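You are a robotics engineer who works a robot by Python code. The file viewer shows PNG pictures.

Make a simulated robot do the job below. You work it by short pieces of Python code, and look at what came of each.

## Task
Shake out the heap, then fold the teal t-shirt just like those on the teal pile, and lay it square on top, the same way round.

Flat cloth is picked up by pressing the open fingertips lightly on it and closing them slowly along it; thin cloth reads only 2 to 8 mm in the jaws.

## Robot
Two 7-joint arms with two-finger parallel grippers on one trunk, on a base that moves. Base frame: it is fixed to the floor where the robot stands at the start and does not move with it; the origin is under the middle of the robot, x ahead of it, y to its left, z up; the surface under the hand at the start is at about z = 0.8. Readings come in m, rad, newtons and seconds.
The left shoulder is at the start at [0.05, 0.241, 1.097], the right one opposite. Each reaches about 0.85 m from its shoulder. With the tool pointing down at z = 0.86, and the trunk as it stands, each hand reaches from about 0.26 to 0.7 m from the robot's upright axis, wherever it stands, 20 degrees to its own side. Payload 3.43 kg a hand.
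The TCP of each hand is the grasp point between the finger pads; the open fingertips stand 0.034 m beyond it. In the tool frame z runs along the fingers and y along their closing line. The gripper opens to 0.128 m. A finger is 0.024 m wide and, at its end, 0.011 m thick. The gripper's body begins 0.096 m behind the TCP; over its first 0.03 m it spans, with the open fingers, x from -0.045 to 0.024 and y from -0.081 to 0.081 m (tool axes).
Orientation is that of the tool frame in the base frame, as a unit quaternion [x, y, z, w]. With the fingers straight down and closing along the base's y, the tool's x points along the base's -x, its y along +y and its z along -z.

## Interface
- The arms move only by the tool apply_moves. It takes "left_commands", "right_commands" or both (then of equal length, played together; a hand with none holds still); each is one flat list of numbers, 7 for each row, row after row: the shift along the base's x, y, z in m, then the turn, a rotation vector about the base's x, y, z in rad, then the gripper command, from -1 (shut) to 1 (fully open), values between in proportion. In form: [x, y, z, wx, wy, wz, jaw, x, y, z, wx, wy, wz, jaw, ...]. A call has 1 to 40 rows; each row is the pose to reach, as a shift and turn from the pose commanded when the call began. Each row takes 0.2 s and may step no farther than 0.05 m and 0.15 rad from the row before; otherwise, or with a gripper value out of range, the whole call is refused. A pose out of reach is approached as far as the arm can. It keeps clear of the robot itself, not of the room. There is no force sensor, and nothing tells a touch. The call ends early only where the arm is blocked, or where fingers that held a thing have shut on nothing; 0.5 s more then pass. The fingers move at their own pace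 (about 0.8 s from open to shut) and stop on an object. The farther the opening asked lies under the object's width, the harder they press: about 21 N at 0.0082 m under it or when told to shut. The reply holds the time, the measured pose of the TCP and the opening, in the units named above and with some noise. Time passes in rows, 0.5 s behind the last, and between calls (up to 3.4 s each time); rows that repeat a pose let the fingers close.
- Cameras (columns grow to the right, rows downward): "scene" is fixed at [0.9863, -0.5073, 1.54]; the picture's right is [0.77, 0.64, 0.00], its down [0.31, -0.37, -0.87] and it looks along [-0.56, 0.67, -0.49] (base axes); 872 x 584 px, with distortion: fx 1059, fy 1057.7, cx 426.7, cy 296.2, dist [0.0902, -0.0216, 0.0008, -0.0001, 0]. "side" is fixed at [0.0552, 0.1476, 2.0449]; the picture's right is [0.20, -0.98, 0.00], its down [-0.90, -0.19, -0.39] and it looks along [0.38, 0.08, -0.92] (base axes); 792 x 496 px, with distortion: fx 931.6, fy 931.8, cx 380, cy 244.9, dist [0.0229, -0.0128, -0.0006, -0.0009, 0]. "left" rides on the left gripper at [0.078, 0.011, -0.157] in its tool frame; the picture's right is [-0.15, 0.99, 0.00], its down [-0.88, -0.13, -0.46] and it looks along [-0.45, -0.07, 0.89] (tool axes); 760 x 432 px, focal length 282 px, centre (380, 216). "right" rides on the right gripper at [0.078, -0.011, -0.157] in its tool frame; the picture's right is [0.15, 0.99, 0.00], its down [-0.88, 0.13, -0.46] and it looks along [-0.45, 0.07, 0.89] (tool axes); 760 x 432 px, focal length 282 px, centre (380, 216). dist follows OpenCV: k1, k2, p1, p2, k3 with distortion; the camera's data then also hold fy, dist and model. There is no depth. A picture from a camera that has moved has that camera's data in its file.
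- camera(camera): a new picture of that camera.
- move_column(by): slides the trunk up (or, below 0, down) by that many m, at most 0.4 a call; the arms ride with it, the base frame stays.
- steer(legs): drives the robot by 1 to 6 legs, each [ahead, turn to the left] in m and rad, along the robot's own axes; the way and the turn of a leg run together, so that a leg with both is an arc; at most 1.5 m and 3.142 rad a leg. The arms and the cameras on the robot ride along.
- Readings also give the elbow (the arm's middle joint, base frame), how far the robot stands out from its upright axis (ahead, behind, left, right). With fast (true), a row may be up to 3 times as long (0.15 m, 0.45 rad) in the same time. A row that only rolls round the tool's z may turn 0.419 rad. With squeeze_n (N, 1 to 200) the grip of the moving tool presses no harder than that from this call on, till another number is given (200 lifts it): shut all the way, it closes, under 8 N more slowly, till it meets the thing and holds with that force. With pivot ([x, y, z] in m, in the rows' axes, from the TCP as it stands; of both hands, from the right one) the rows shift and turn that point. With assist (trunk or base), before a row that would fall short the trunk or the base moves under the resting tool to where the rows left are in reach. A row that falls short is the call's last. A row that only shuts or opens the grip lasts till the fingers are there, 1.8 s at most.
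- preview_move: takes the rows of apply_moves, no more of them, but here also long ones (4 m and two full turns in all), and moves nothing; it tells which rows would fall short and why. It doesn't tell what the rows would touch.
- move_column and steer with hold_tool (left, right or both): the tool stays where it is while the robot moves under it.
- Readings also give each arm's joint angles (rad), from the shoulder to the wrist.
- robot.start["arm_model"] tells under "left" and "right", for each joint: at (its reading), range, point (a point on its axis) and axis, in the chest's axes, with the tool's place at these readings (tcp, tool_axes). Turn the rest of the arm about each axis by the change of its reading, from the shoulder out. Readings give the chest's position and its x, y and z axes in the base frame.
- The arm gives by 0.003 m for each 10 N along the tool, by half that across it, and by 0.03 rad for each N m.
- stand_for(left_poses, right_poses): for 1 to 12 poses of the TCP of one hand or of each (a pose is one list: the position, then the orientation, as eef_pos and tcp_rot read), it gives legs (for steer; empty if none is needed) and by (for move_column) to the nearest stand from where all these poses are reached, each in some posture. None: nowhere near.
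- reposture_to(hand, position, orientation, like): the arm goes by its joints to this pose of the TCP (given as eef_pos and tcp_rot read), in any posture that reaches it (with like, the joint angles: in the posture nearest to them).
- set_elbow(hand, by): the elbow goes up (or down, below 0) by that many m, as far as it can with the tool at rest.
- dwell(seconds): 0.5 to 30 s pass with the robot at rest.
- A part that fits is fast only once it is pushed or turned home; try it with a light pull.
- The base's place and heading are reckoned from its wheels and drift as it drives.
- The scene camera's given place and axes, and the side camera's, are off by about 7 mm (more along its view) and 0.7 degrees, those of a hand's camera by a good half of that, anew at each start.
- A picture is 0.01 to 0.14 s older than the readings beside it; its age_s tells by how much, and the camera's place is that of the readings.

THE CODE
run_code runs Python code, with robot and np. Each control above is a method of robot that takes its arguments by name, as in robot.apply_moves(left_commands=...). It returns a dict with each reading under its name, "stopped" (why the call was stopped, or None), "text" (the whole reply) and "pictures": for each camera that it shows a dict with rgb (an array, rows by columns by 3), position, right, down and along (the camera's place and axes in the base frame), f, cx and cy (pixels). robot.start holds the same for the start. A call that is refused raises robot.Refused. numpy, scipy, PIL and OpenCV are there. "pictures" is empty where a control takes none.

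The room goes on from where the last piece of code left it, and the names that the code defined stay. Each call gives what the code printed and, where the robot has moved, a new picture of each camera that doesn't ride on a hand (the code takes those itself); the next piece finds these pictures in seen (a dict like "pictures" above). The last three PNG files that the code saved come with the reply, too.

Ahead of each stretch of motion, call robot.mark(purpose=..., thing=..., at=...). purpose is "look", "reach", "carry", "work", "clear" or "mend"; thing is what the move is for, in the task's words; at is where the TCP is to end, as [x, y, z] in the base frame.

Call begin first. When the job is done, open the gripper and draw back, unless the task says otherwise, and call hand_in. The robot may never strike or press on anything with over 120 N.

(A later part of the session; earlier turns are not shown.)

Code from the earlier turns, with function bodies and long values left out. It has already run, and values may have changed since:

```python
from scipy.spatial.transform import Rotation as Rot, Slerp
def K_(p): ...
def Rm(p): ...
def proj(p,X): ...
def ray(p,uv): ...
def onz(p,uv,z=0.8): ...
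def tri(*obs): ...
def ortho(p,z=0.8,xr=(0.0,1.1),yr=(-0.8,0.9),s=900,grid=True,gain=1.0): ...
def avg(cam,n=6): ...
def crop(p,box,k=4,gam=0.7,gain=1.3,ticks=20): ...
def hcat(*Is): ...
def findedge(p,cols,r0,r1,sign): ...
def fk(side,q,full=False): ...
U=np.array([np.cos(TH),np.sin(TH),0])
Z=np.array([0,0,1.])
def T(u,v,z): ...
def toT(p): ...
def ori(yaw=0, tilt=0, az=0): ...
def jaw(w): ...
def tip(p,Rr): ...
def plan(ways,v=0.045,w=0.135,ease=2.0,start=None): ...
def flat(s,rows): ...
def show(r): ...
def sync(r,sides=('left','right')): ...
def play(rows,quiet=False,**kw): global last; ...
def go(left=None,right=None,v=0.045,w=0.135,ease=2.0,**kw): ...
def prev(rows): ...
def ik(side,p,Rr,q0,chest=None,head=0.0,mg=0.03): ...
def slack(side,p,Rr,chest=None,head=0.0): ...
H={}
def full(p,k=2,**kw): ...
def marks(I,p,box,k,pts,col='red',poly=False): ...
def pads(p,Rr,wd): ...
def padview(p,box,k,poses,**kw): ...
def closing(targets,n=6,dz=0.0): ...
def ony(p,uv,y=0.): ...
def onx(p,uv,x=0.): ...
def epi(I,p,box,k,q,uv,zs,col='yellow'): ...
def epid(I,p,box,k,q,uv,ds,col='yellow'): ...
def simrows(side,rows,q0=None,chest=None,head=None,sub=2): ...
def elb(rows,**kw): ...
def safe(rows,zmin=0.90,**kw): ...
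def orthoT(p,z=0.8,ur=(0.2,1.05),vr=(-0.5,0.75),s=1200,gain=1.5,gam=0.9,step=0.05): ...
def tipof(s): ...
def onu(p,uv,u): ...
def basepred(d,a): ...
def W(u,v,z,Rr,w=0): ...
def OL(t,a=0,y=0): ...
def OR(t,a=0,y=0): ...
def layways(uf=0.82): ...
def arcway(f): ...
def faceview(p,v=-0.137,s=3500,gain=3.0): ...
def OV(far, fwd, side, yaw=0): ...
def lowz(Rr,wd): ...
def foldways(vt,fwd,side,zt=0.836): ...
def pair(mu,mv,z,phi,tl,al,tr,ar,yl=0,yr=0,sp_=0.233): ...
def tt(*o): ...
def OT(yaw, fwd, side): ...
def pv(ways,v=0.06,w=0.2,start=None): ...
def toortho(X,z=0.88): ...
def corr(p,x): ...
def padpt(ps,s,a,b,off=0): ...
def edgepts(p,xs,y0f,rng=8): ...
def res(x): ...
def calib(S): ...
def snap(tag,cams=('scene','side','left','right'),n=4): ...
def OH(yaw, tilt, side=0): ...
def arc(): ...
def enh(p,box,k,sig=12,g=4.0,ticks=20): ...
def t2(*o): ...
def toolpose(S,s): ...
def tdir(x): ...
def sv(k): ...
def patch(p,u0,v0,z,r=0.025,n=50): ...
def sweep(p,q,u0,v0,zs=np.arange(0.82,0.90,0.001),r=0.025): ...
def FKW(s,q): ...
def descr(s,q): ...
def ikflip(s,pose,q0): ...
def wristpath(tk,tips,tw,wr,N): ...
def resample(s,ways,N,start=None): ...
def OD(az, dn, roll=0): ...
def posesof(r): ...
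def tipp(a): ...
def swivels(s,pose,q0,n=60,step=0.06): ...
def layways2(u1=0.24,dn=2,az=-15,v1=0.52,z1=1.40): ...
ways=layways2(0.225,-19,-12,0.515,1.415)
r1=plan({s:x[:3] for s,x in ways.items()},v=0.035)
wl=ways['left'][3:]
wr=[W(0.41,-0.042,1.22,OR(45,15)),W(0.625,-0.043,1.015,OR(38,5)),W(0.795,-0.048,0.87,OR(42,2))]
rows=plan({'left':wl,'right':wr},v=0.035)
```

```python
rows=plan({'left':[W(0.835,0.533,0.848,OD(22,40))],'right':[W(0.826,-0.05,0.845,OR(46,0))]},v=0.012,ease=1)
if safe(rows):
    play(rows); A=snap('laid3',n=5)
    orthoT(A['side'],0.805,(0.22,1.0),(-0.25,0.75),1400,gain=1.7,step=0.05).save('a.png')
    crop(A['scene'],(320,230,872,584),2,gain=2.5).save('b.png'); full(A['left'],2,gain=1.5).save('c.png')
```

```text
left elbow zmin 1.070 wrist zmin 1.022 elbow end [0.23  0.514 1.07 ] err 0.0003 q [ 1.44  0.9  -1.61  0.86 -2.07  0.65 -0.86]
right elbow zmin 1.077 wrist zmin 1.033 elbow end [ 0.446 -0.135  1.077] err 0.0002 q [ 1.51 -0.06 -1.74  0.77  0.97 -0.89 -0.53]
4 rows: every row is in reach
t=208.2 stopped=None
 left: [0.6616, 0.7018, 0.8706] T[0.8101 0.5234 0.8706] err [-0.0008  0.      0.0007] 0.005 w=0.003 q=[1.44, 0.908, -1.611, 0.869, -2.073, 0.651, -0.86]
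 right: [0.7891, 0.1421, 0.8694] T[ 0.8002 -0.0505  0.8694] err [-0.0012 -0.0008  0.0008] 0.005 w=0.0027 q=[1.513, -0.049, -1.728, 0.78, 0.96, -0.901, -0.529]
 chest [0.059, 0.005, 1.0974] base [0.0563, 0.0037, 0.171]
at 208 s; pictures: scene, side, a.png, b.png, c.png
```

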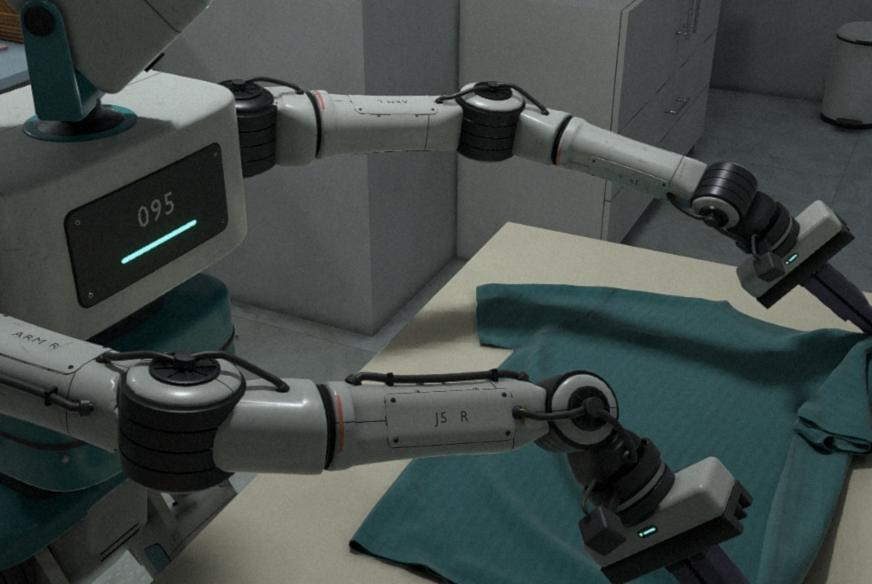

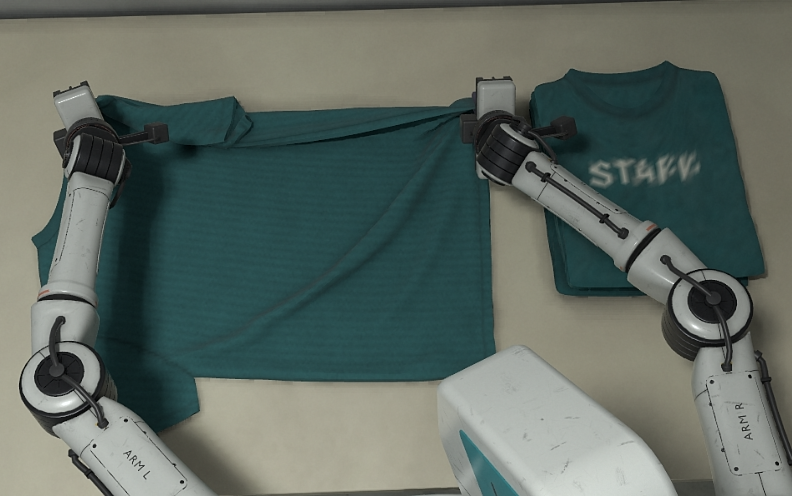

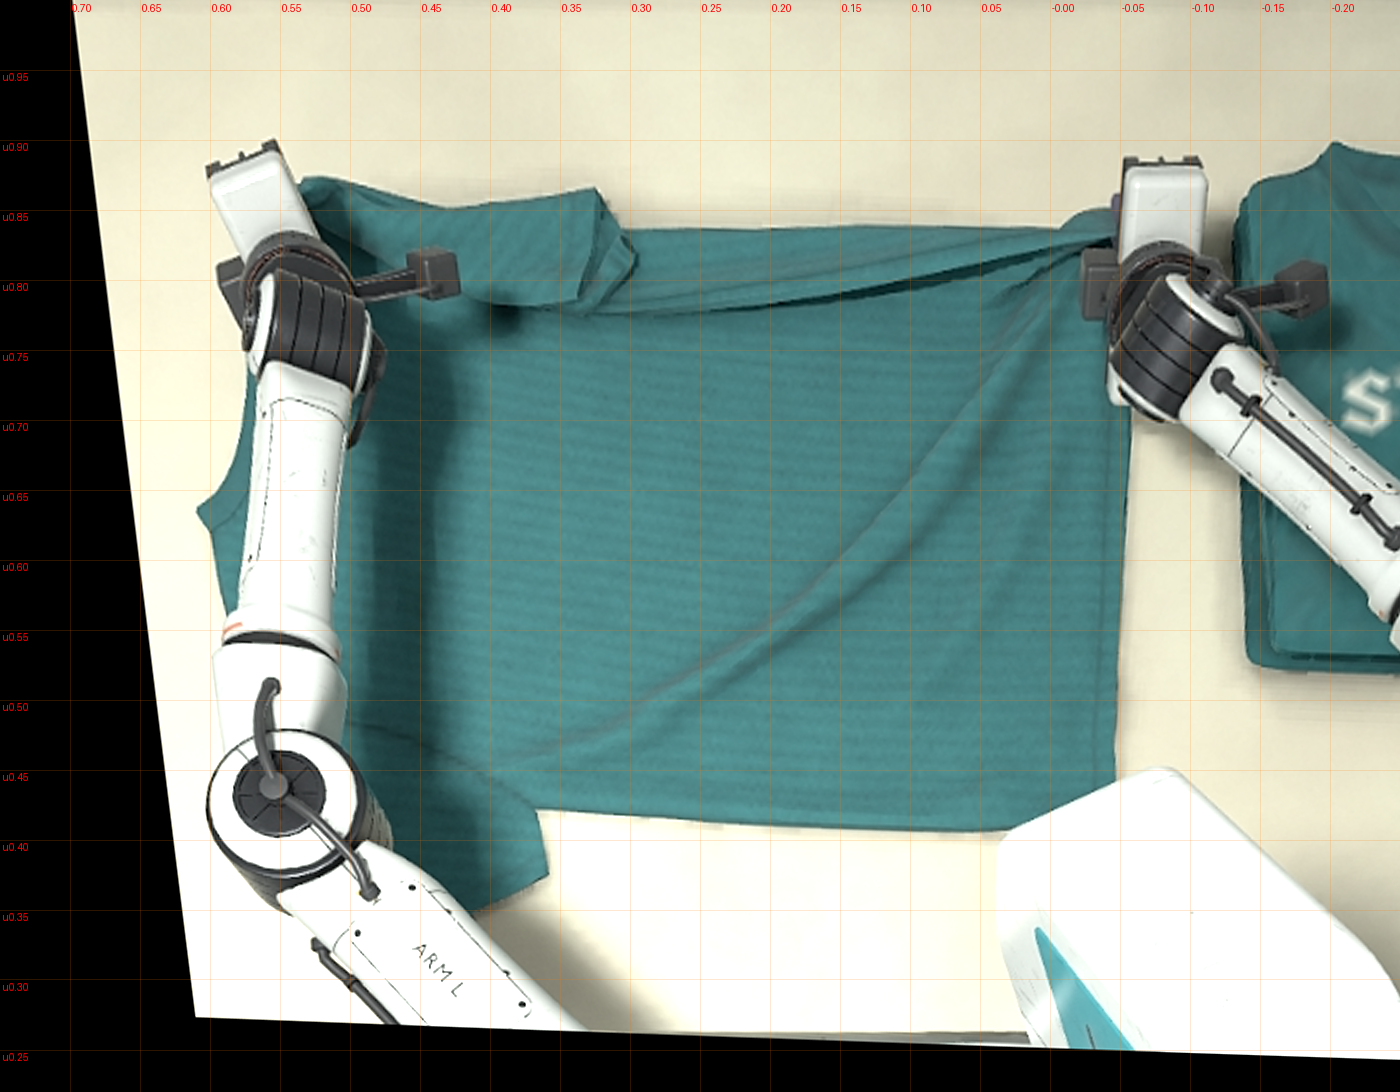

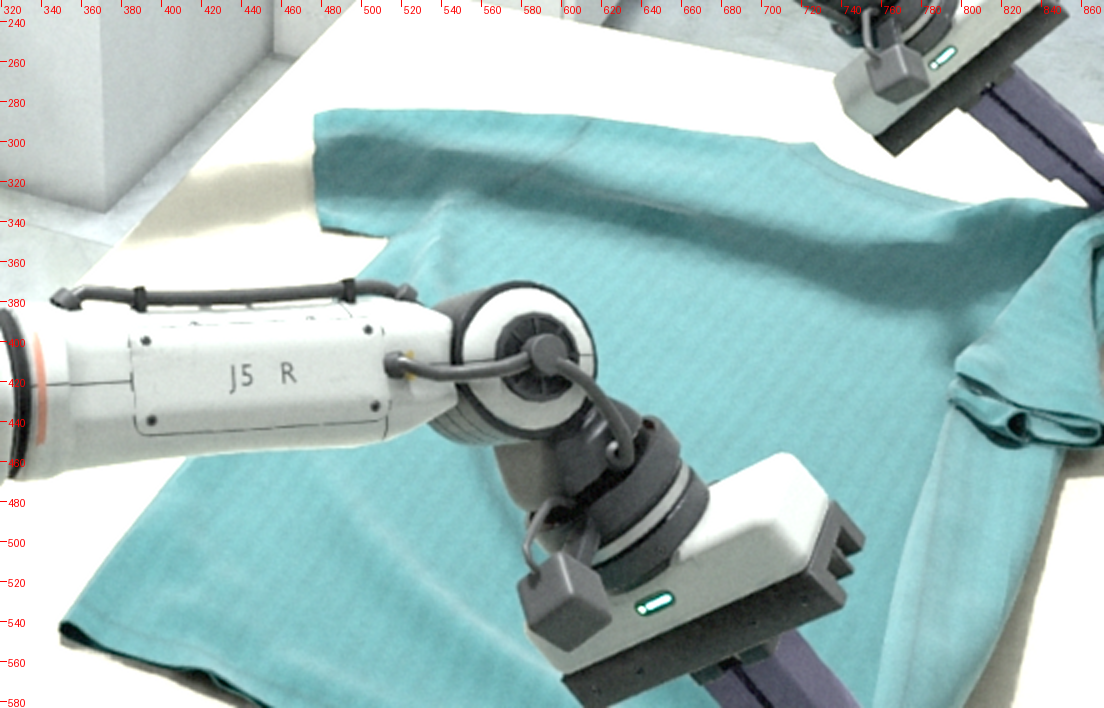

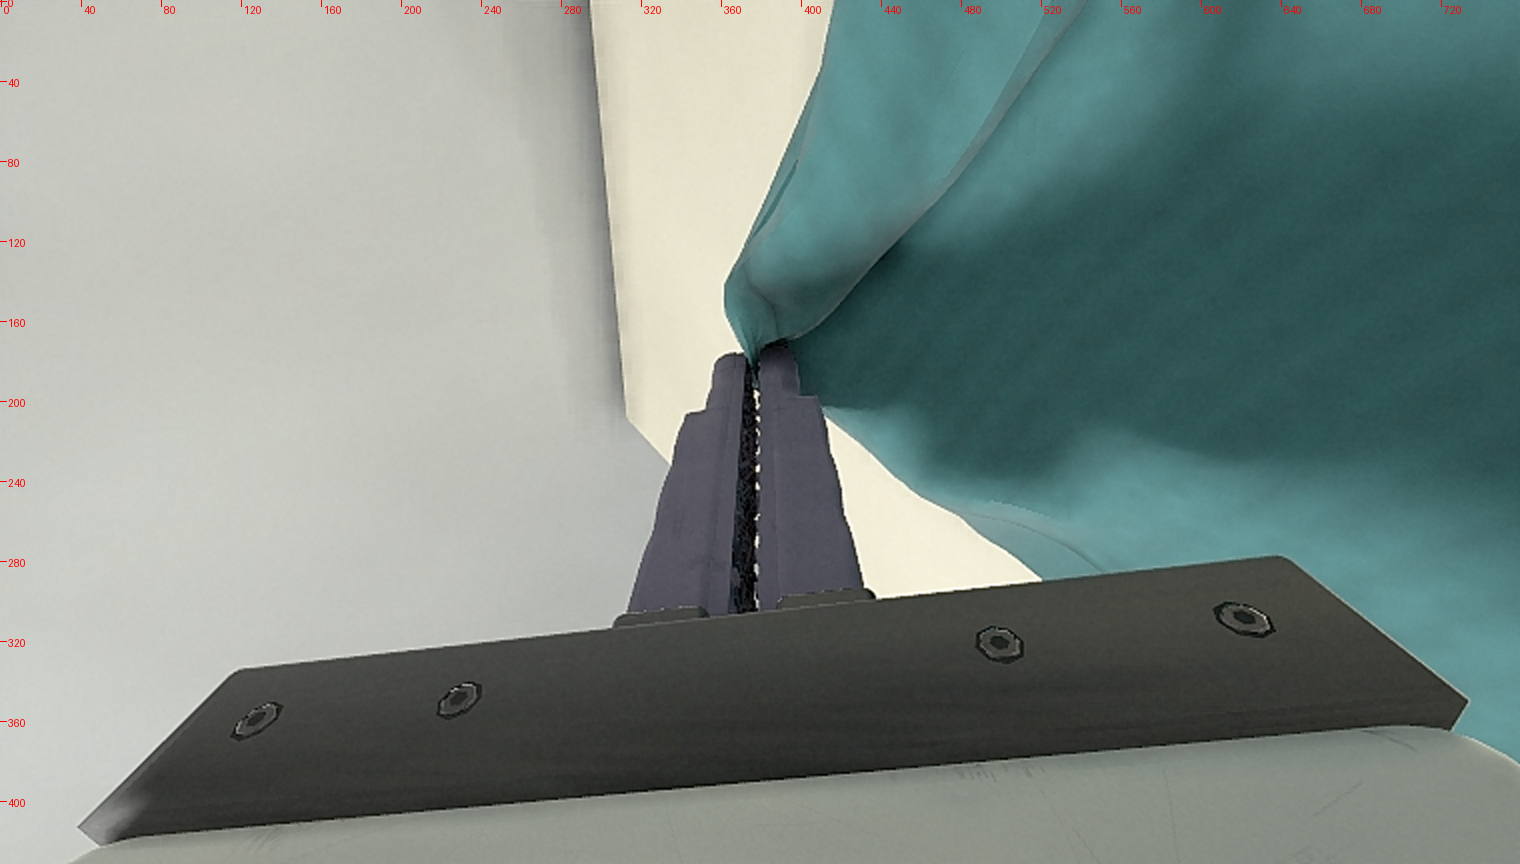

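```python
orthoT(A['scene'],0.805,(0.22,1.0),(0.1,0.75),1400,gain=2.6,step=0.05).save('a.png')
orthoT(H['g4']['side'],0.805,(0.22,1.0),(0.1,0.75),1400,gain=1.7,step=0.05).save('b.png')
orthoT(H['pre3']['scene'],0.805,(0.22,1.0),(0.1,0.75),1400,gain=2.6,step=0.05).save('c.png')
for uv in [(822,328),(835,329),(850,332),(727,301),(613,287),(483,285)]: print(uv,[toT(onz(A['scene'],uv,z)).round(3).tolist() for z in (0.805,0.83)])
for uv in [(480,257),(460,247),(430,222),(411,203),(520,290)]: print(uv,[toT(onz(A['left'],uv,z)).round(3).tolist() for z in (0.805,0.82,0.835)])
```

```text
(822, 328) [[0.774, 0.576, 0.805], [0.776, 0.532, 0.83]]
(835, 329) [[0.789, 0.581, 0.805], [0.791, 0.536, 0.83]]
(850, 332) [[0.807, 0.582, 0.805], [0.808, 0.537, 0.83]]
(727, 301) [[0.648, 0.594, 0.805], [0.655, 0.549, 0.83]]
(613, 287) [[0.496, 0.564, 0.805], [0.508, 0.52, 0.83]]
(483, 285) [[0.329, 0.489, 0.805], [0.346, 0.447, 0.83]]
(480, 257) [[0.762, 0.566, 0.805], [0.759, 0.55, 0.82], [0.755, 0.534, 0.835]]
(460, 247) [[0.779, 0.571, 0.805], [0.774, 0.555, 0.82], [0.768, 0.538, 0.835]]
(430, 222) [[0.811, 0.57, 0.805], [0.803, 0.554, 0.82], [0.794, 0.538, 0.835]]
(411, 203) [[0.835, 0.566, 0.805], [0.824, 0.55, 0.82], [0.813, 0.535, 0.835]]
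(520, 290) [[0.729, 0.567, 0.805], [0.728, 0.551, 0.82], [0.728, 0.535, 0.835]]
at 208 s; pictures: a.png, b.png, c.png
```

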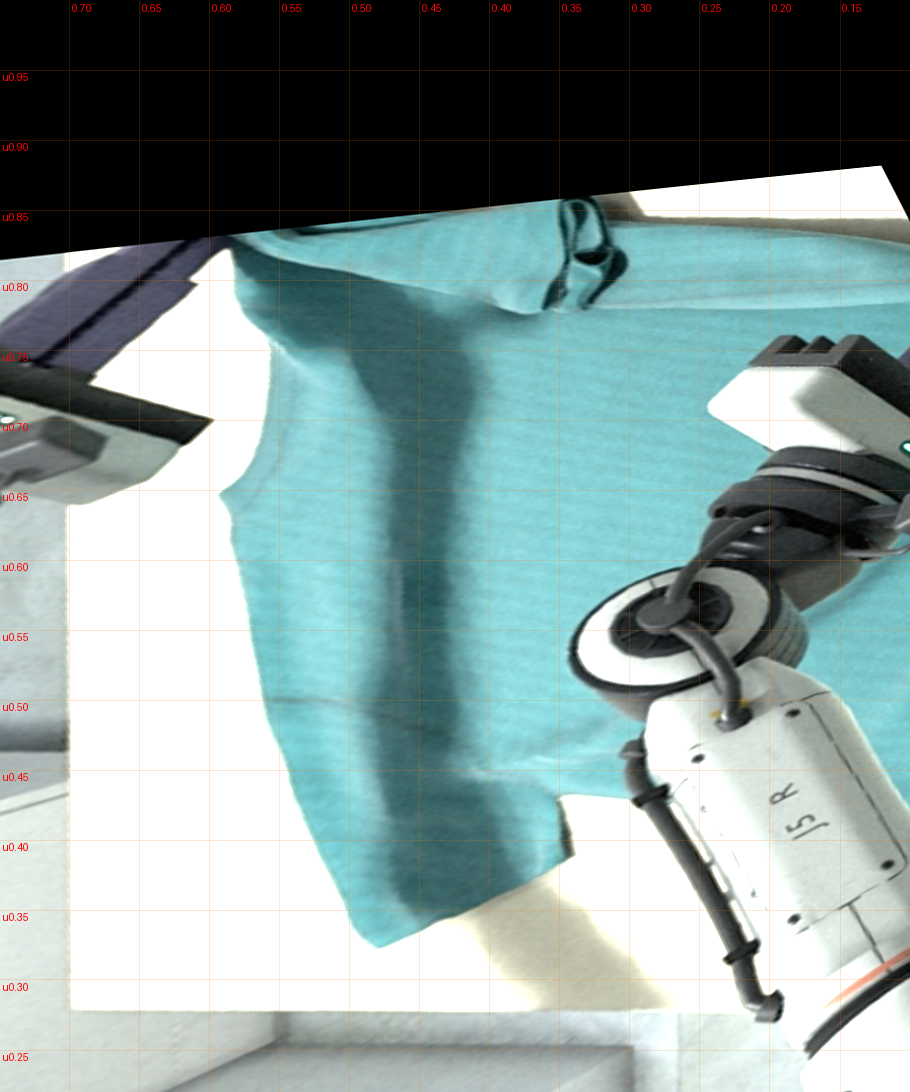

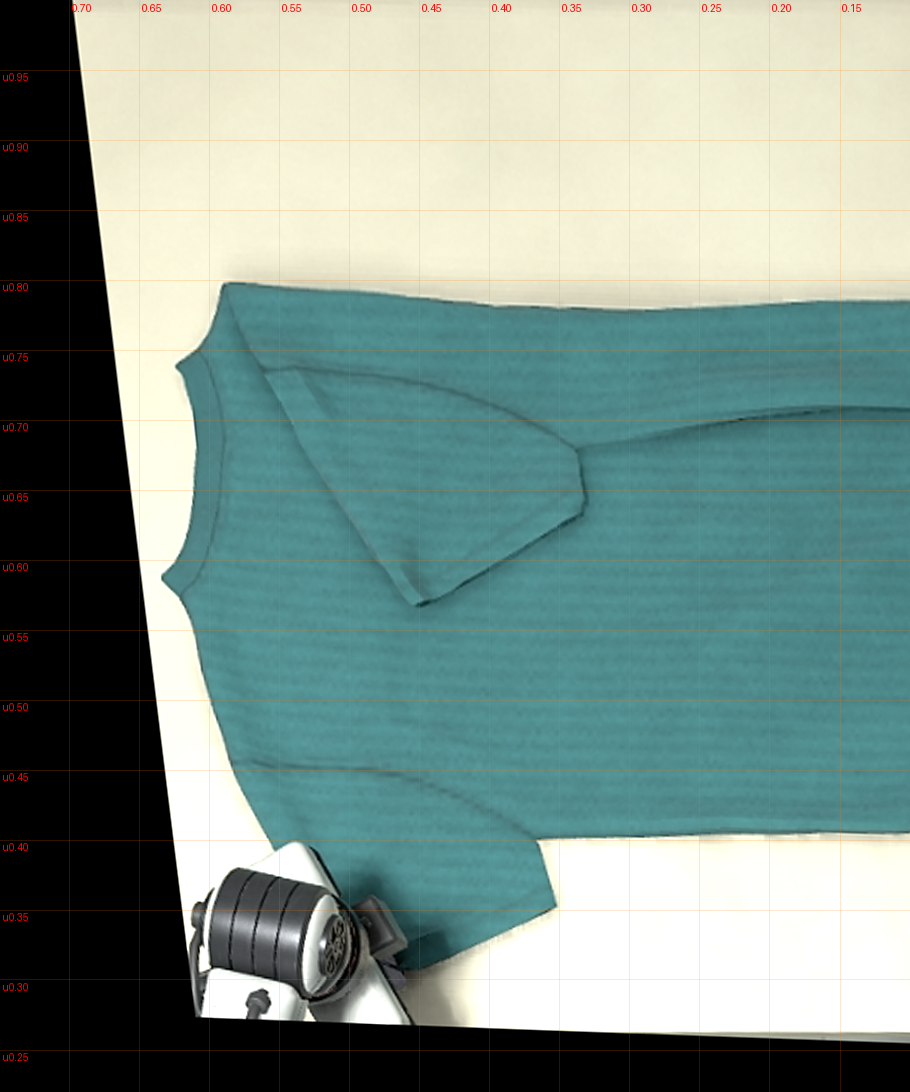

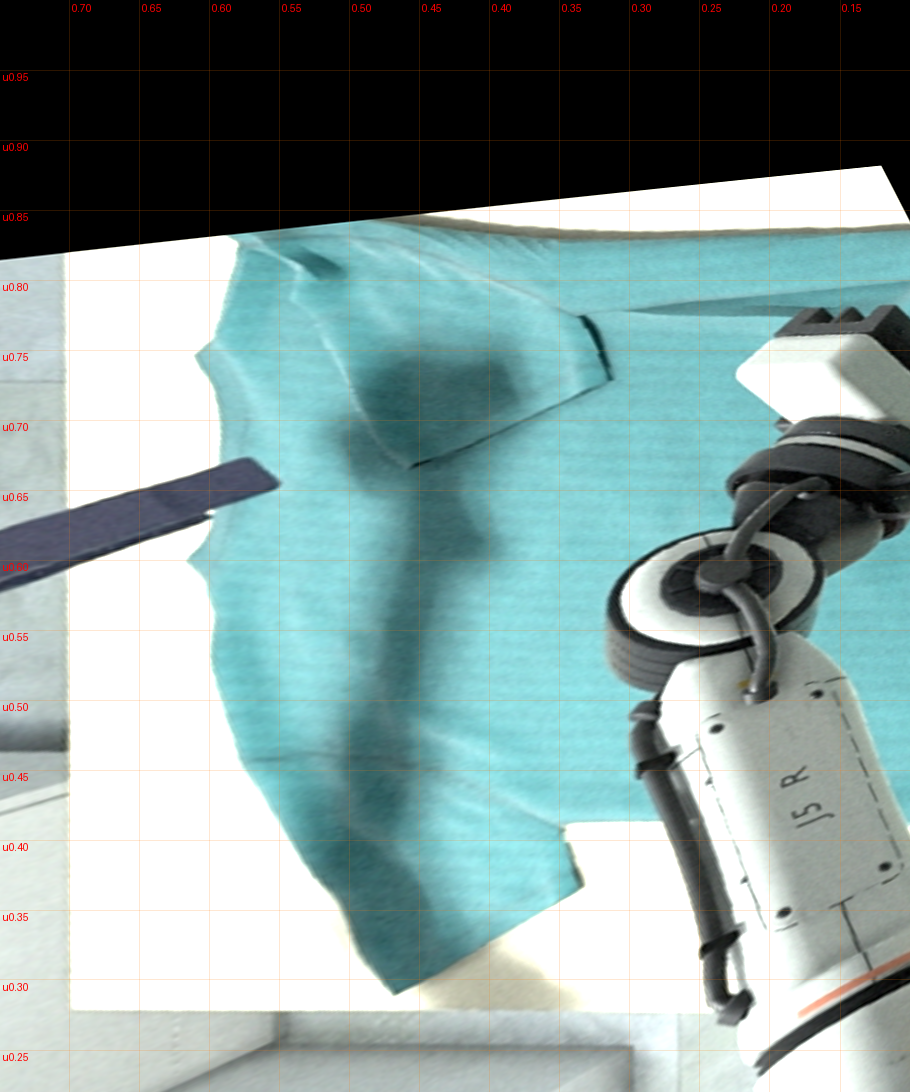

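```python
crop(H['lay2a']['scene'],(330,0,480,150),6,gain=2.8).save('a.png')
crop(A['scene'],(700,270,872,400),6,gain=2.6).save('b.png')
crop(A['left'],(330,130,580,310),5,gain=1.6).save('c.png')
```

```text
at 208 s; pictures: a.png, b.png, c.png
```

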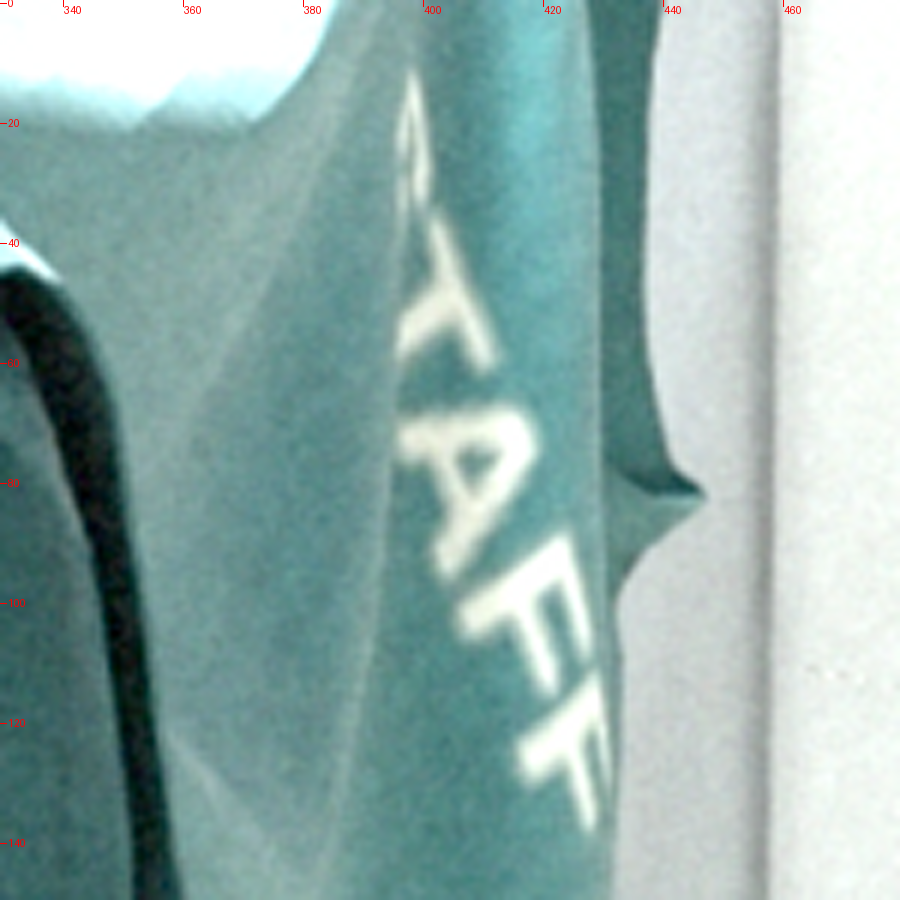

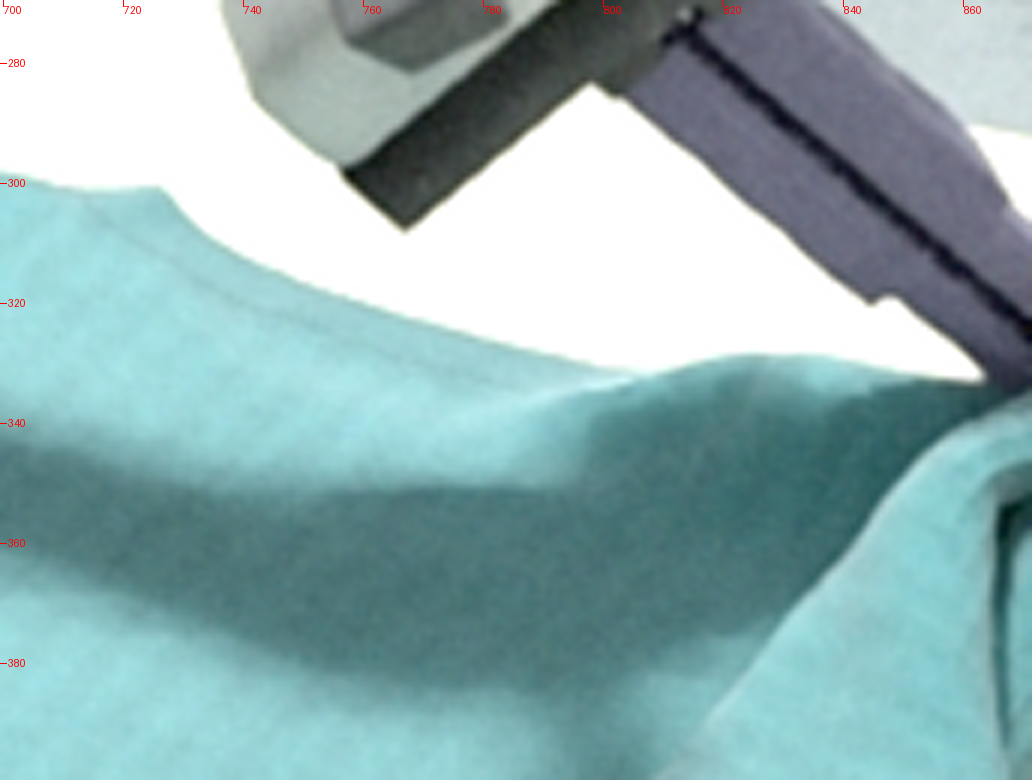

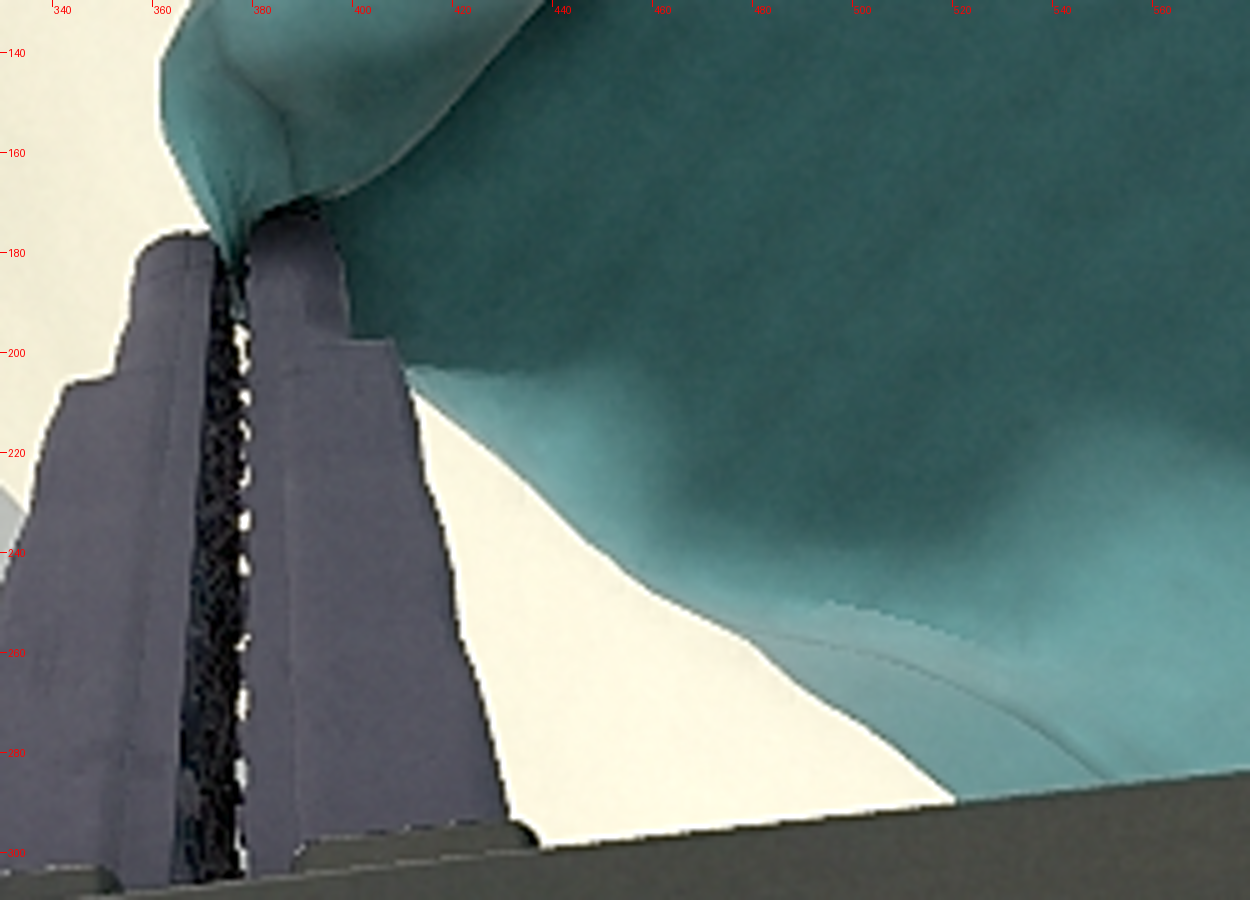

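```python
rows=plan({'left':[W(0.805,0.537,0.895,Rot.from_rotvec(U*np.radians(40))*OT(90,28,0))]},v=0.02,ease=1)
robot.mark(purpose='work',thing='far shoulder of the teal t-shirt',at=list(map(float,rows['left'][-1][0])))
if safe(rows):
    play(rows); A=snap('laid4',n=5)
    orthoT(A['side'],0.805,(0.5,1.0),(0.2,0.72),1800,gain=1.7,step=0.05).save('a.png')
    crop(A['scene'],(680,220,872,400),5,gain=2.6).save('b.png'); full(A['left'],2,gain=1.5).save('c.png')
```

```text
left elbow zmin 1.076 wrist zmin 1.034 elbow end [0.272 0.485 1.108] err 0.0003 q [ 1.63  0.74 -1.81  0.82 -2.19  1.09 -1.37]
7 rows: every row is in reach
t=210.3 stopped=None
 left: [0.6422, 0.6915, 0.9193] T[0.7888 0.5181 0.9193] err [-0.0003  0.0003  0.0013] 0.005 w=0.003 q=[1.63, 0.742, -1.794, 0.822, -2.192, 1.101, -1.377]
 right: [0.7892, 0.142, 0.8695] T[ 0.8003 -0.0506  0.8695] err [-0.0011 -0.0009  0.0009] 0.005 w=0.0027 q=[1.513, -0.049, -1.728, 0.78, 0.96, -0.902, -0.529]
 chest [0.0592, 0.0051, 1.0973] base [0.0563, 0.0037, 0.171]
at 211 s; pictures: scene, side, a.png, b.png, c.png
```

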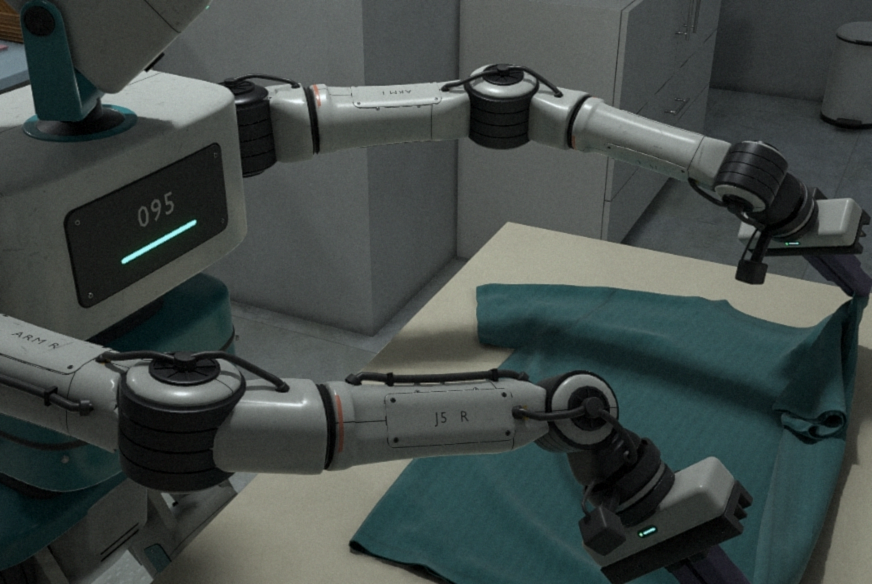

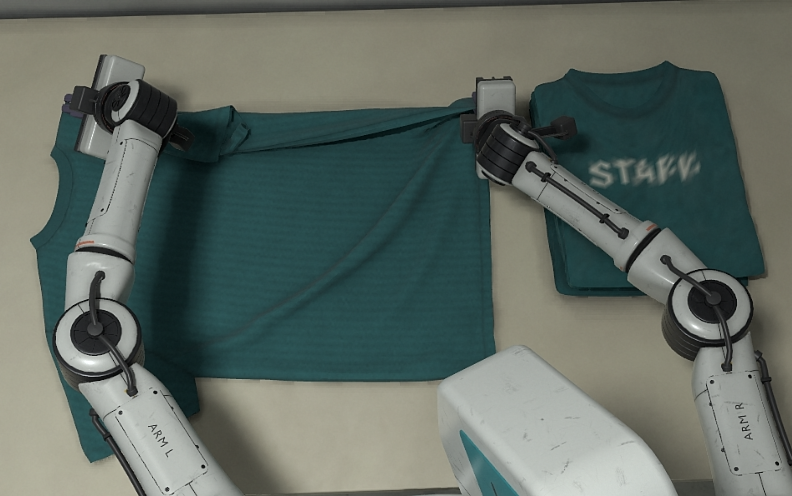

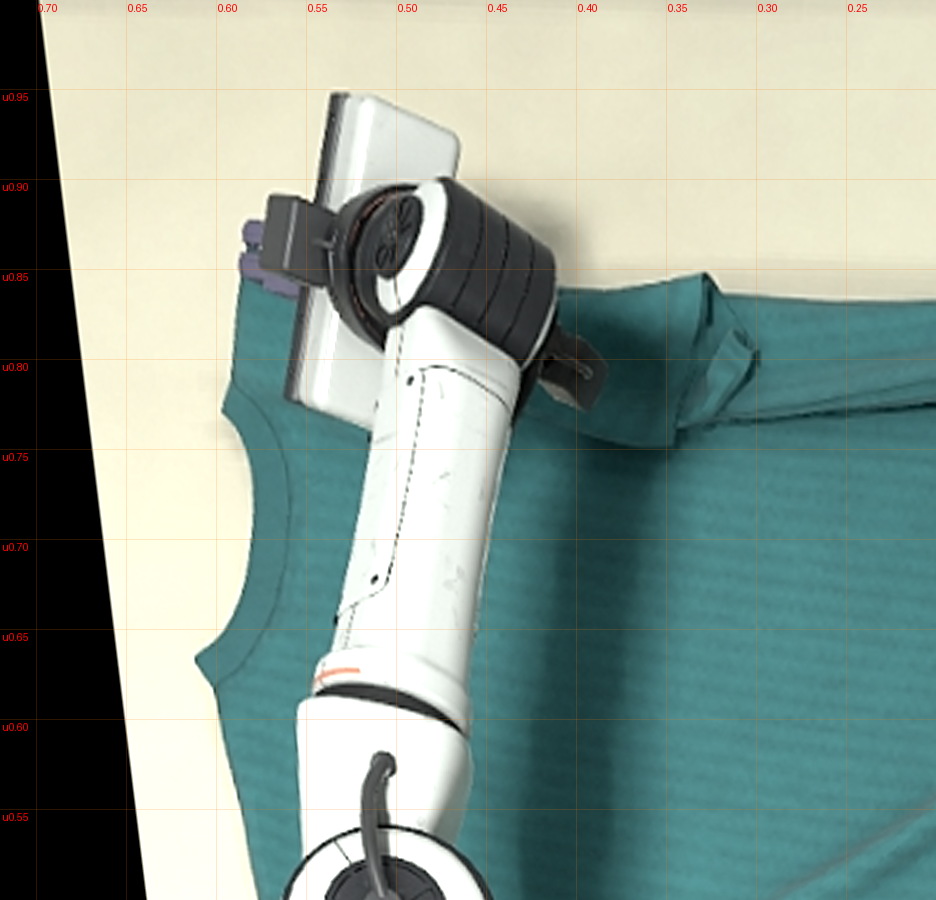

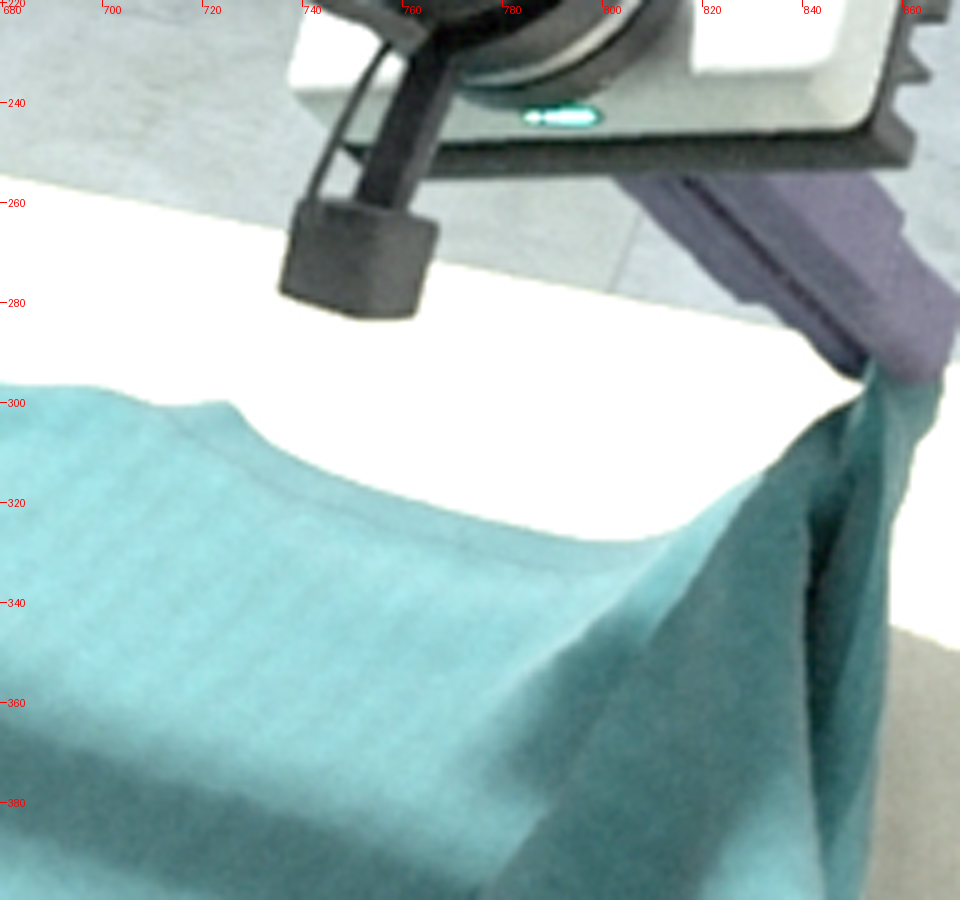

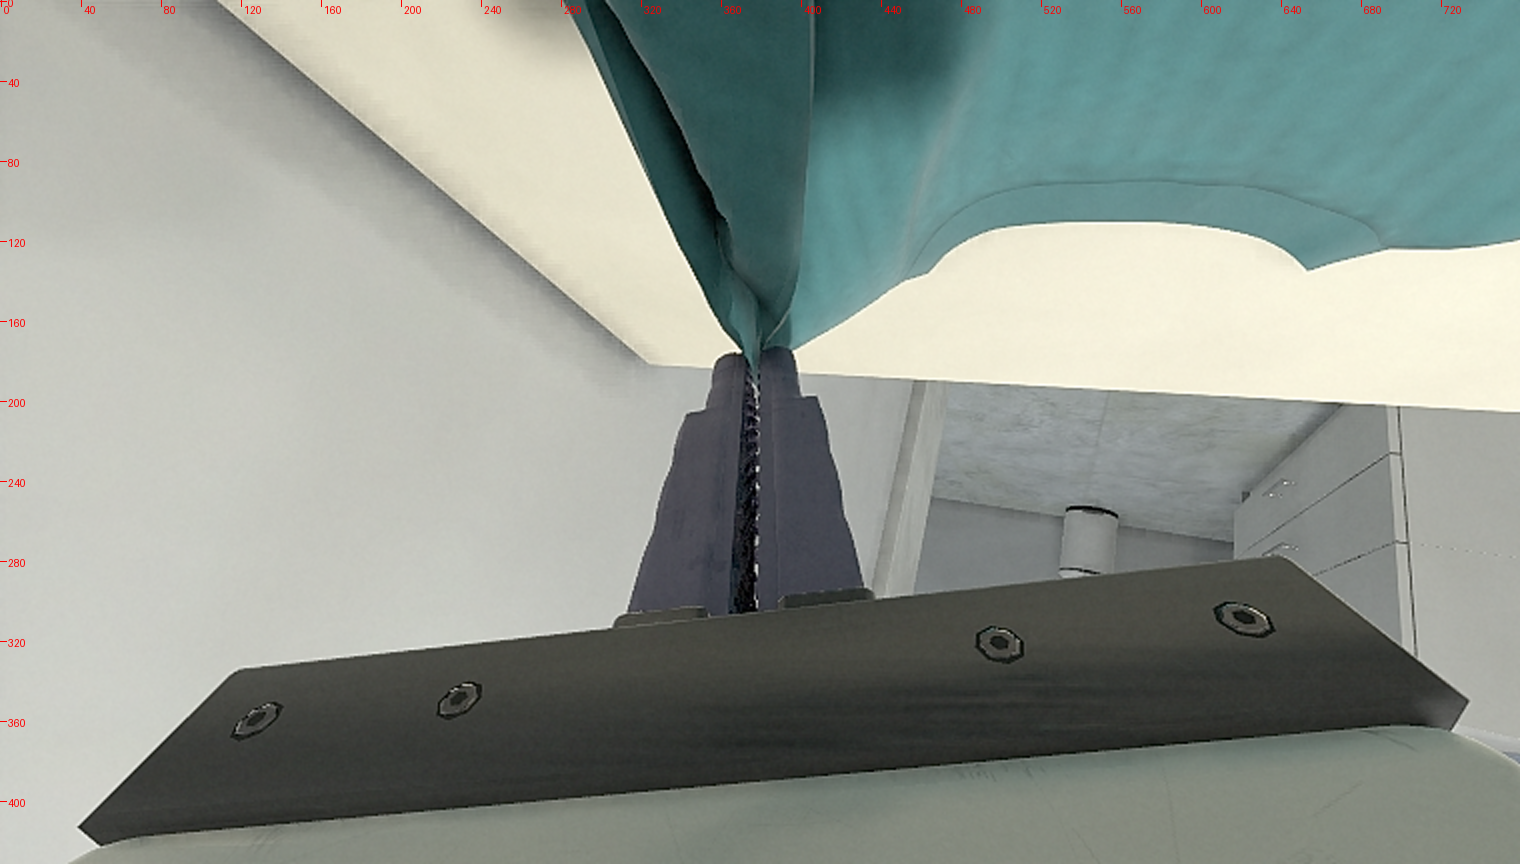

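```python
def OS(side,fwd,yaw=90): return Rot.from_rotvec(U*np.radians(side))*OT(yaw,fwd,0)
ra=plan({'left':[W(0.822,0.54,0.862,OS(36,33)),W(0.806,0.543,0.832,OS(32,33))]},v=0.018,ease=1)['left']
e=ra[-1]
ra+=[[e[0]+Z*0.002,e[1],0.018],[e[0]+Z*0.007,e[1],0.032]]
rb=plan({'left':[W(0.785,0.525,0.89,OS(26,28),0.038),W(0.752,0.385,0.895,OT(80,14,10),0.04)]},v=0.04,start={'left':ra[-1]})['left']
rows={'left':ra+rb}
if safe(rows):
    play({'left':ra})
    robot.mark(purpose='reach',thing='far sleeve of the teal t-shirt',at=list(map(float,rb[-1][0])))
    play({'left':rb}); A=snap('pre10',n=5)
    orthoT(A['side'],0.805,(0.5,1.0),(0.1,0.72),1800,gain=1.7,step=0.05).save('a.png')
    crop(A['scene'],(680,270,872,500),4,gain=2.6).save('b.png'); full(A['left'],2,gain=1.5).save('c.png')
```

```text
left elbow zmin 1.080 wrist zmin 1.024 elbow end [0.287 0.469 1.127] err 0.0002 q [ 1.69  0.67 -1.62  0.82 -1.74  1.45 -1.54]
13 rows: every row is in reach
t=212.7 stopped=None
 left: [0.6376, 0.701, 0.8631] T[0.7866 0.5284 0.8631] err [-0.001   0.0003 -0.0001] 0.003 w=0.0319 q=[1.52, 0.84, -1.745, 0.864, -2.14, 0.895, -1.347]
 right: [0.7892, 0.1419, 0.8695] T[ 0.8002 -0.0507  0.8695] err [-0.0011 -0.001   0.0009] 0.005 w=0.0027 q=[1.513, -0.049, -1.728, 0.78, 0.96, -0.902, -0.529]
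 chest [0.0591, 0.0051, 1.0973] base [0.0563, 0.0037, 0.171]
t=214.6 stopped=None
 left: [0.6312, 0.545, 0.9278] T[0.7431 0.3784 0.9278] err [-0.0004 -0.001   0.0003] 0.004 w=0.0388 q=[1.71, 0.672, -1.663, 0.834, -1.714, 1.44, -1.527]
 right: [0.7891, 0.1421, 0.8696] T[ 0.8002 -0.0505  0.8696] err [-0.0012 -0.0008  0.001 ] 0.005 w=0.0027 q=[1.515, -0.047, -1.728, 0.782, 0.96, -0.902, -0.529]
 chest [0.0591, 0.0052, 1.0971] base [0.0563, 0.0037, 0.171]
at 215 s; pictures: scene, side, a.png, b.png, c.png
```

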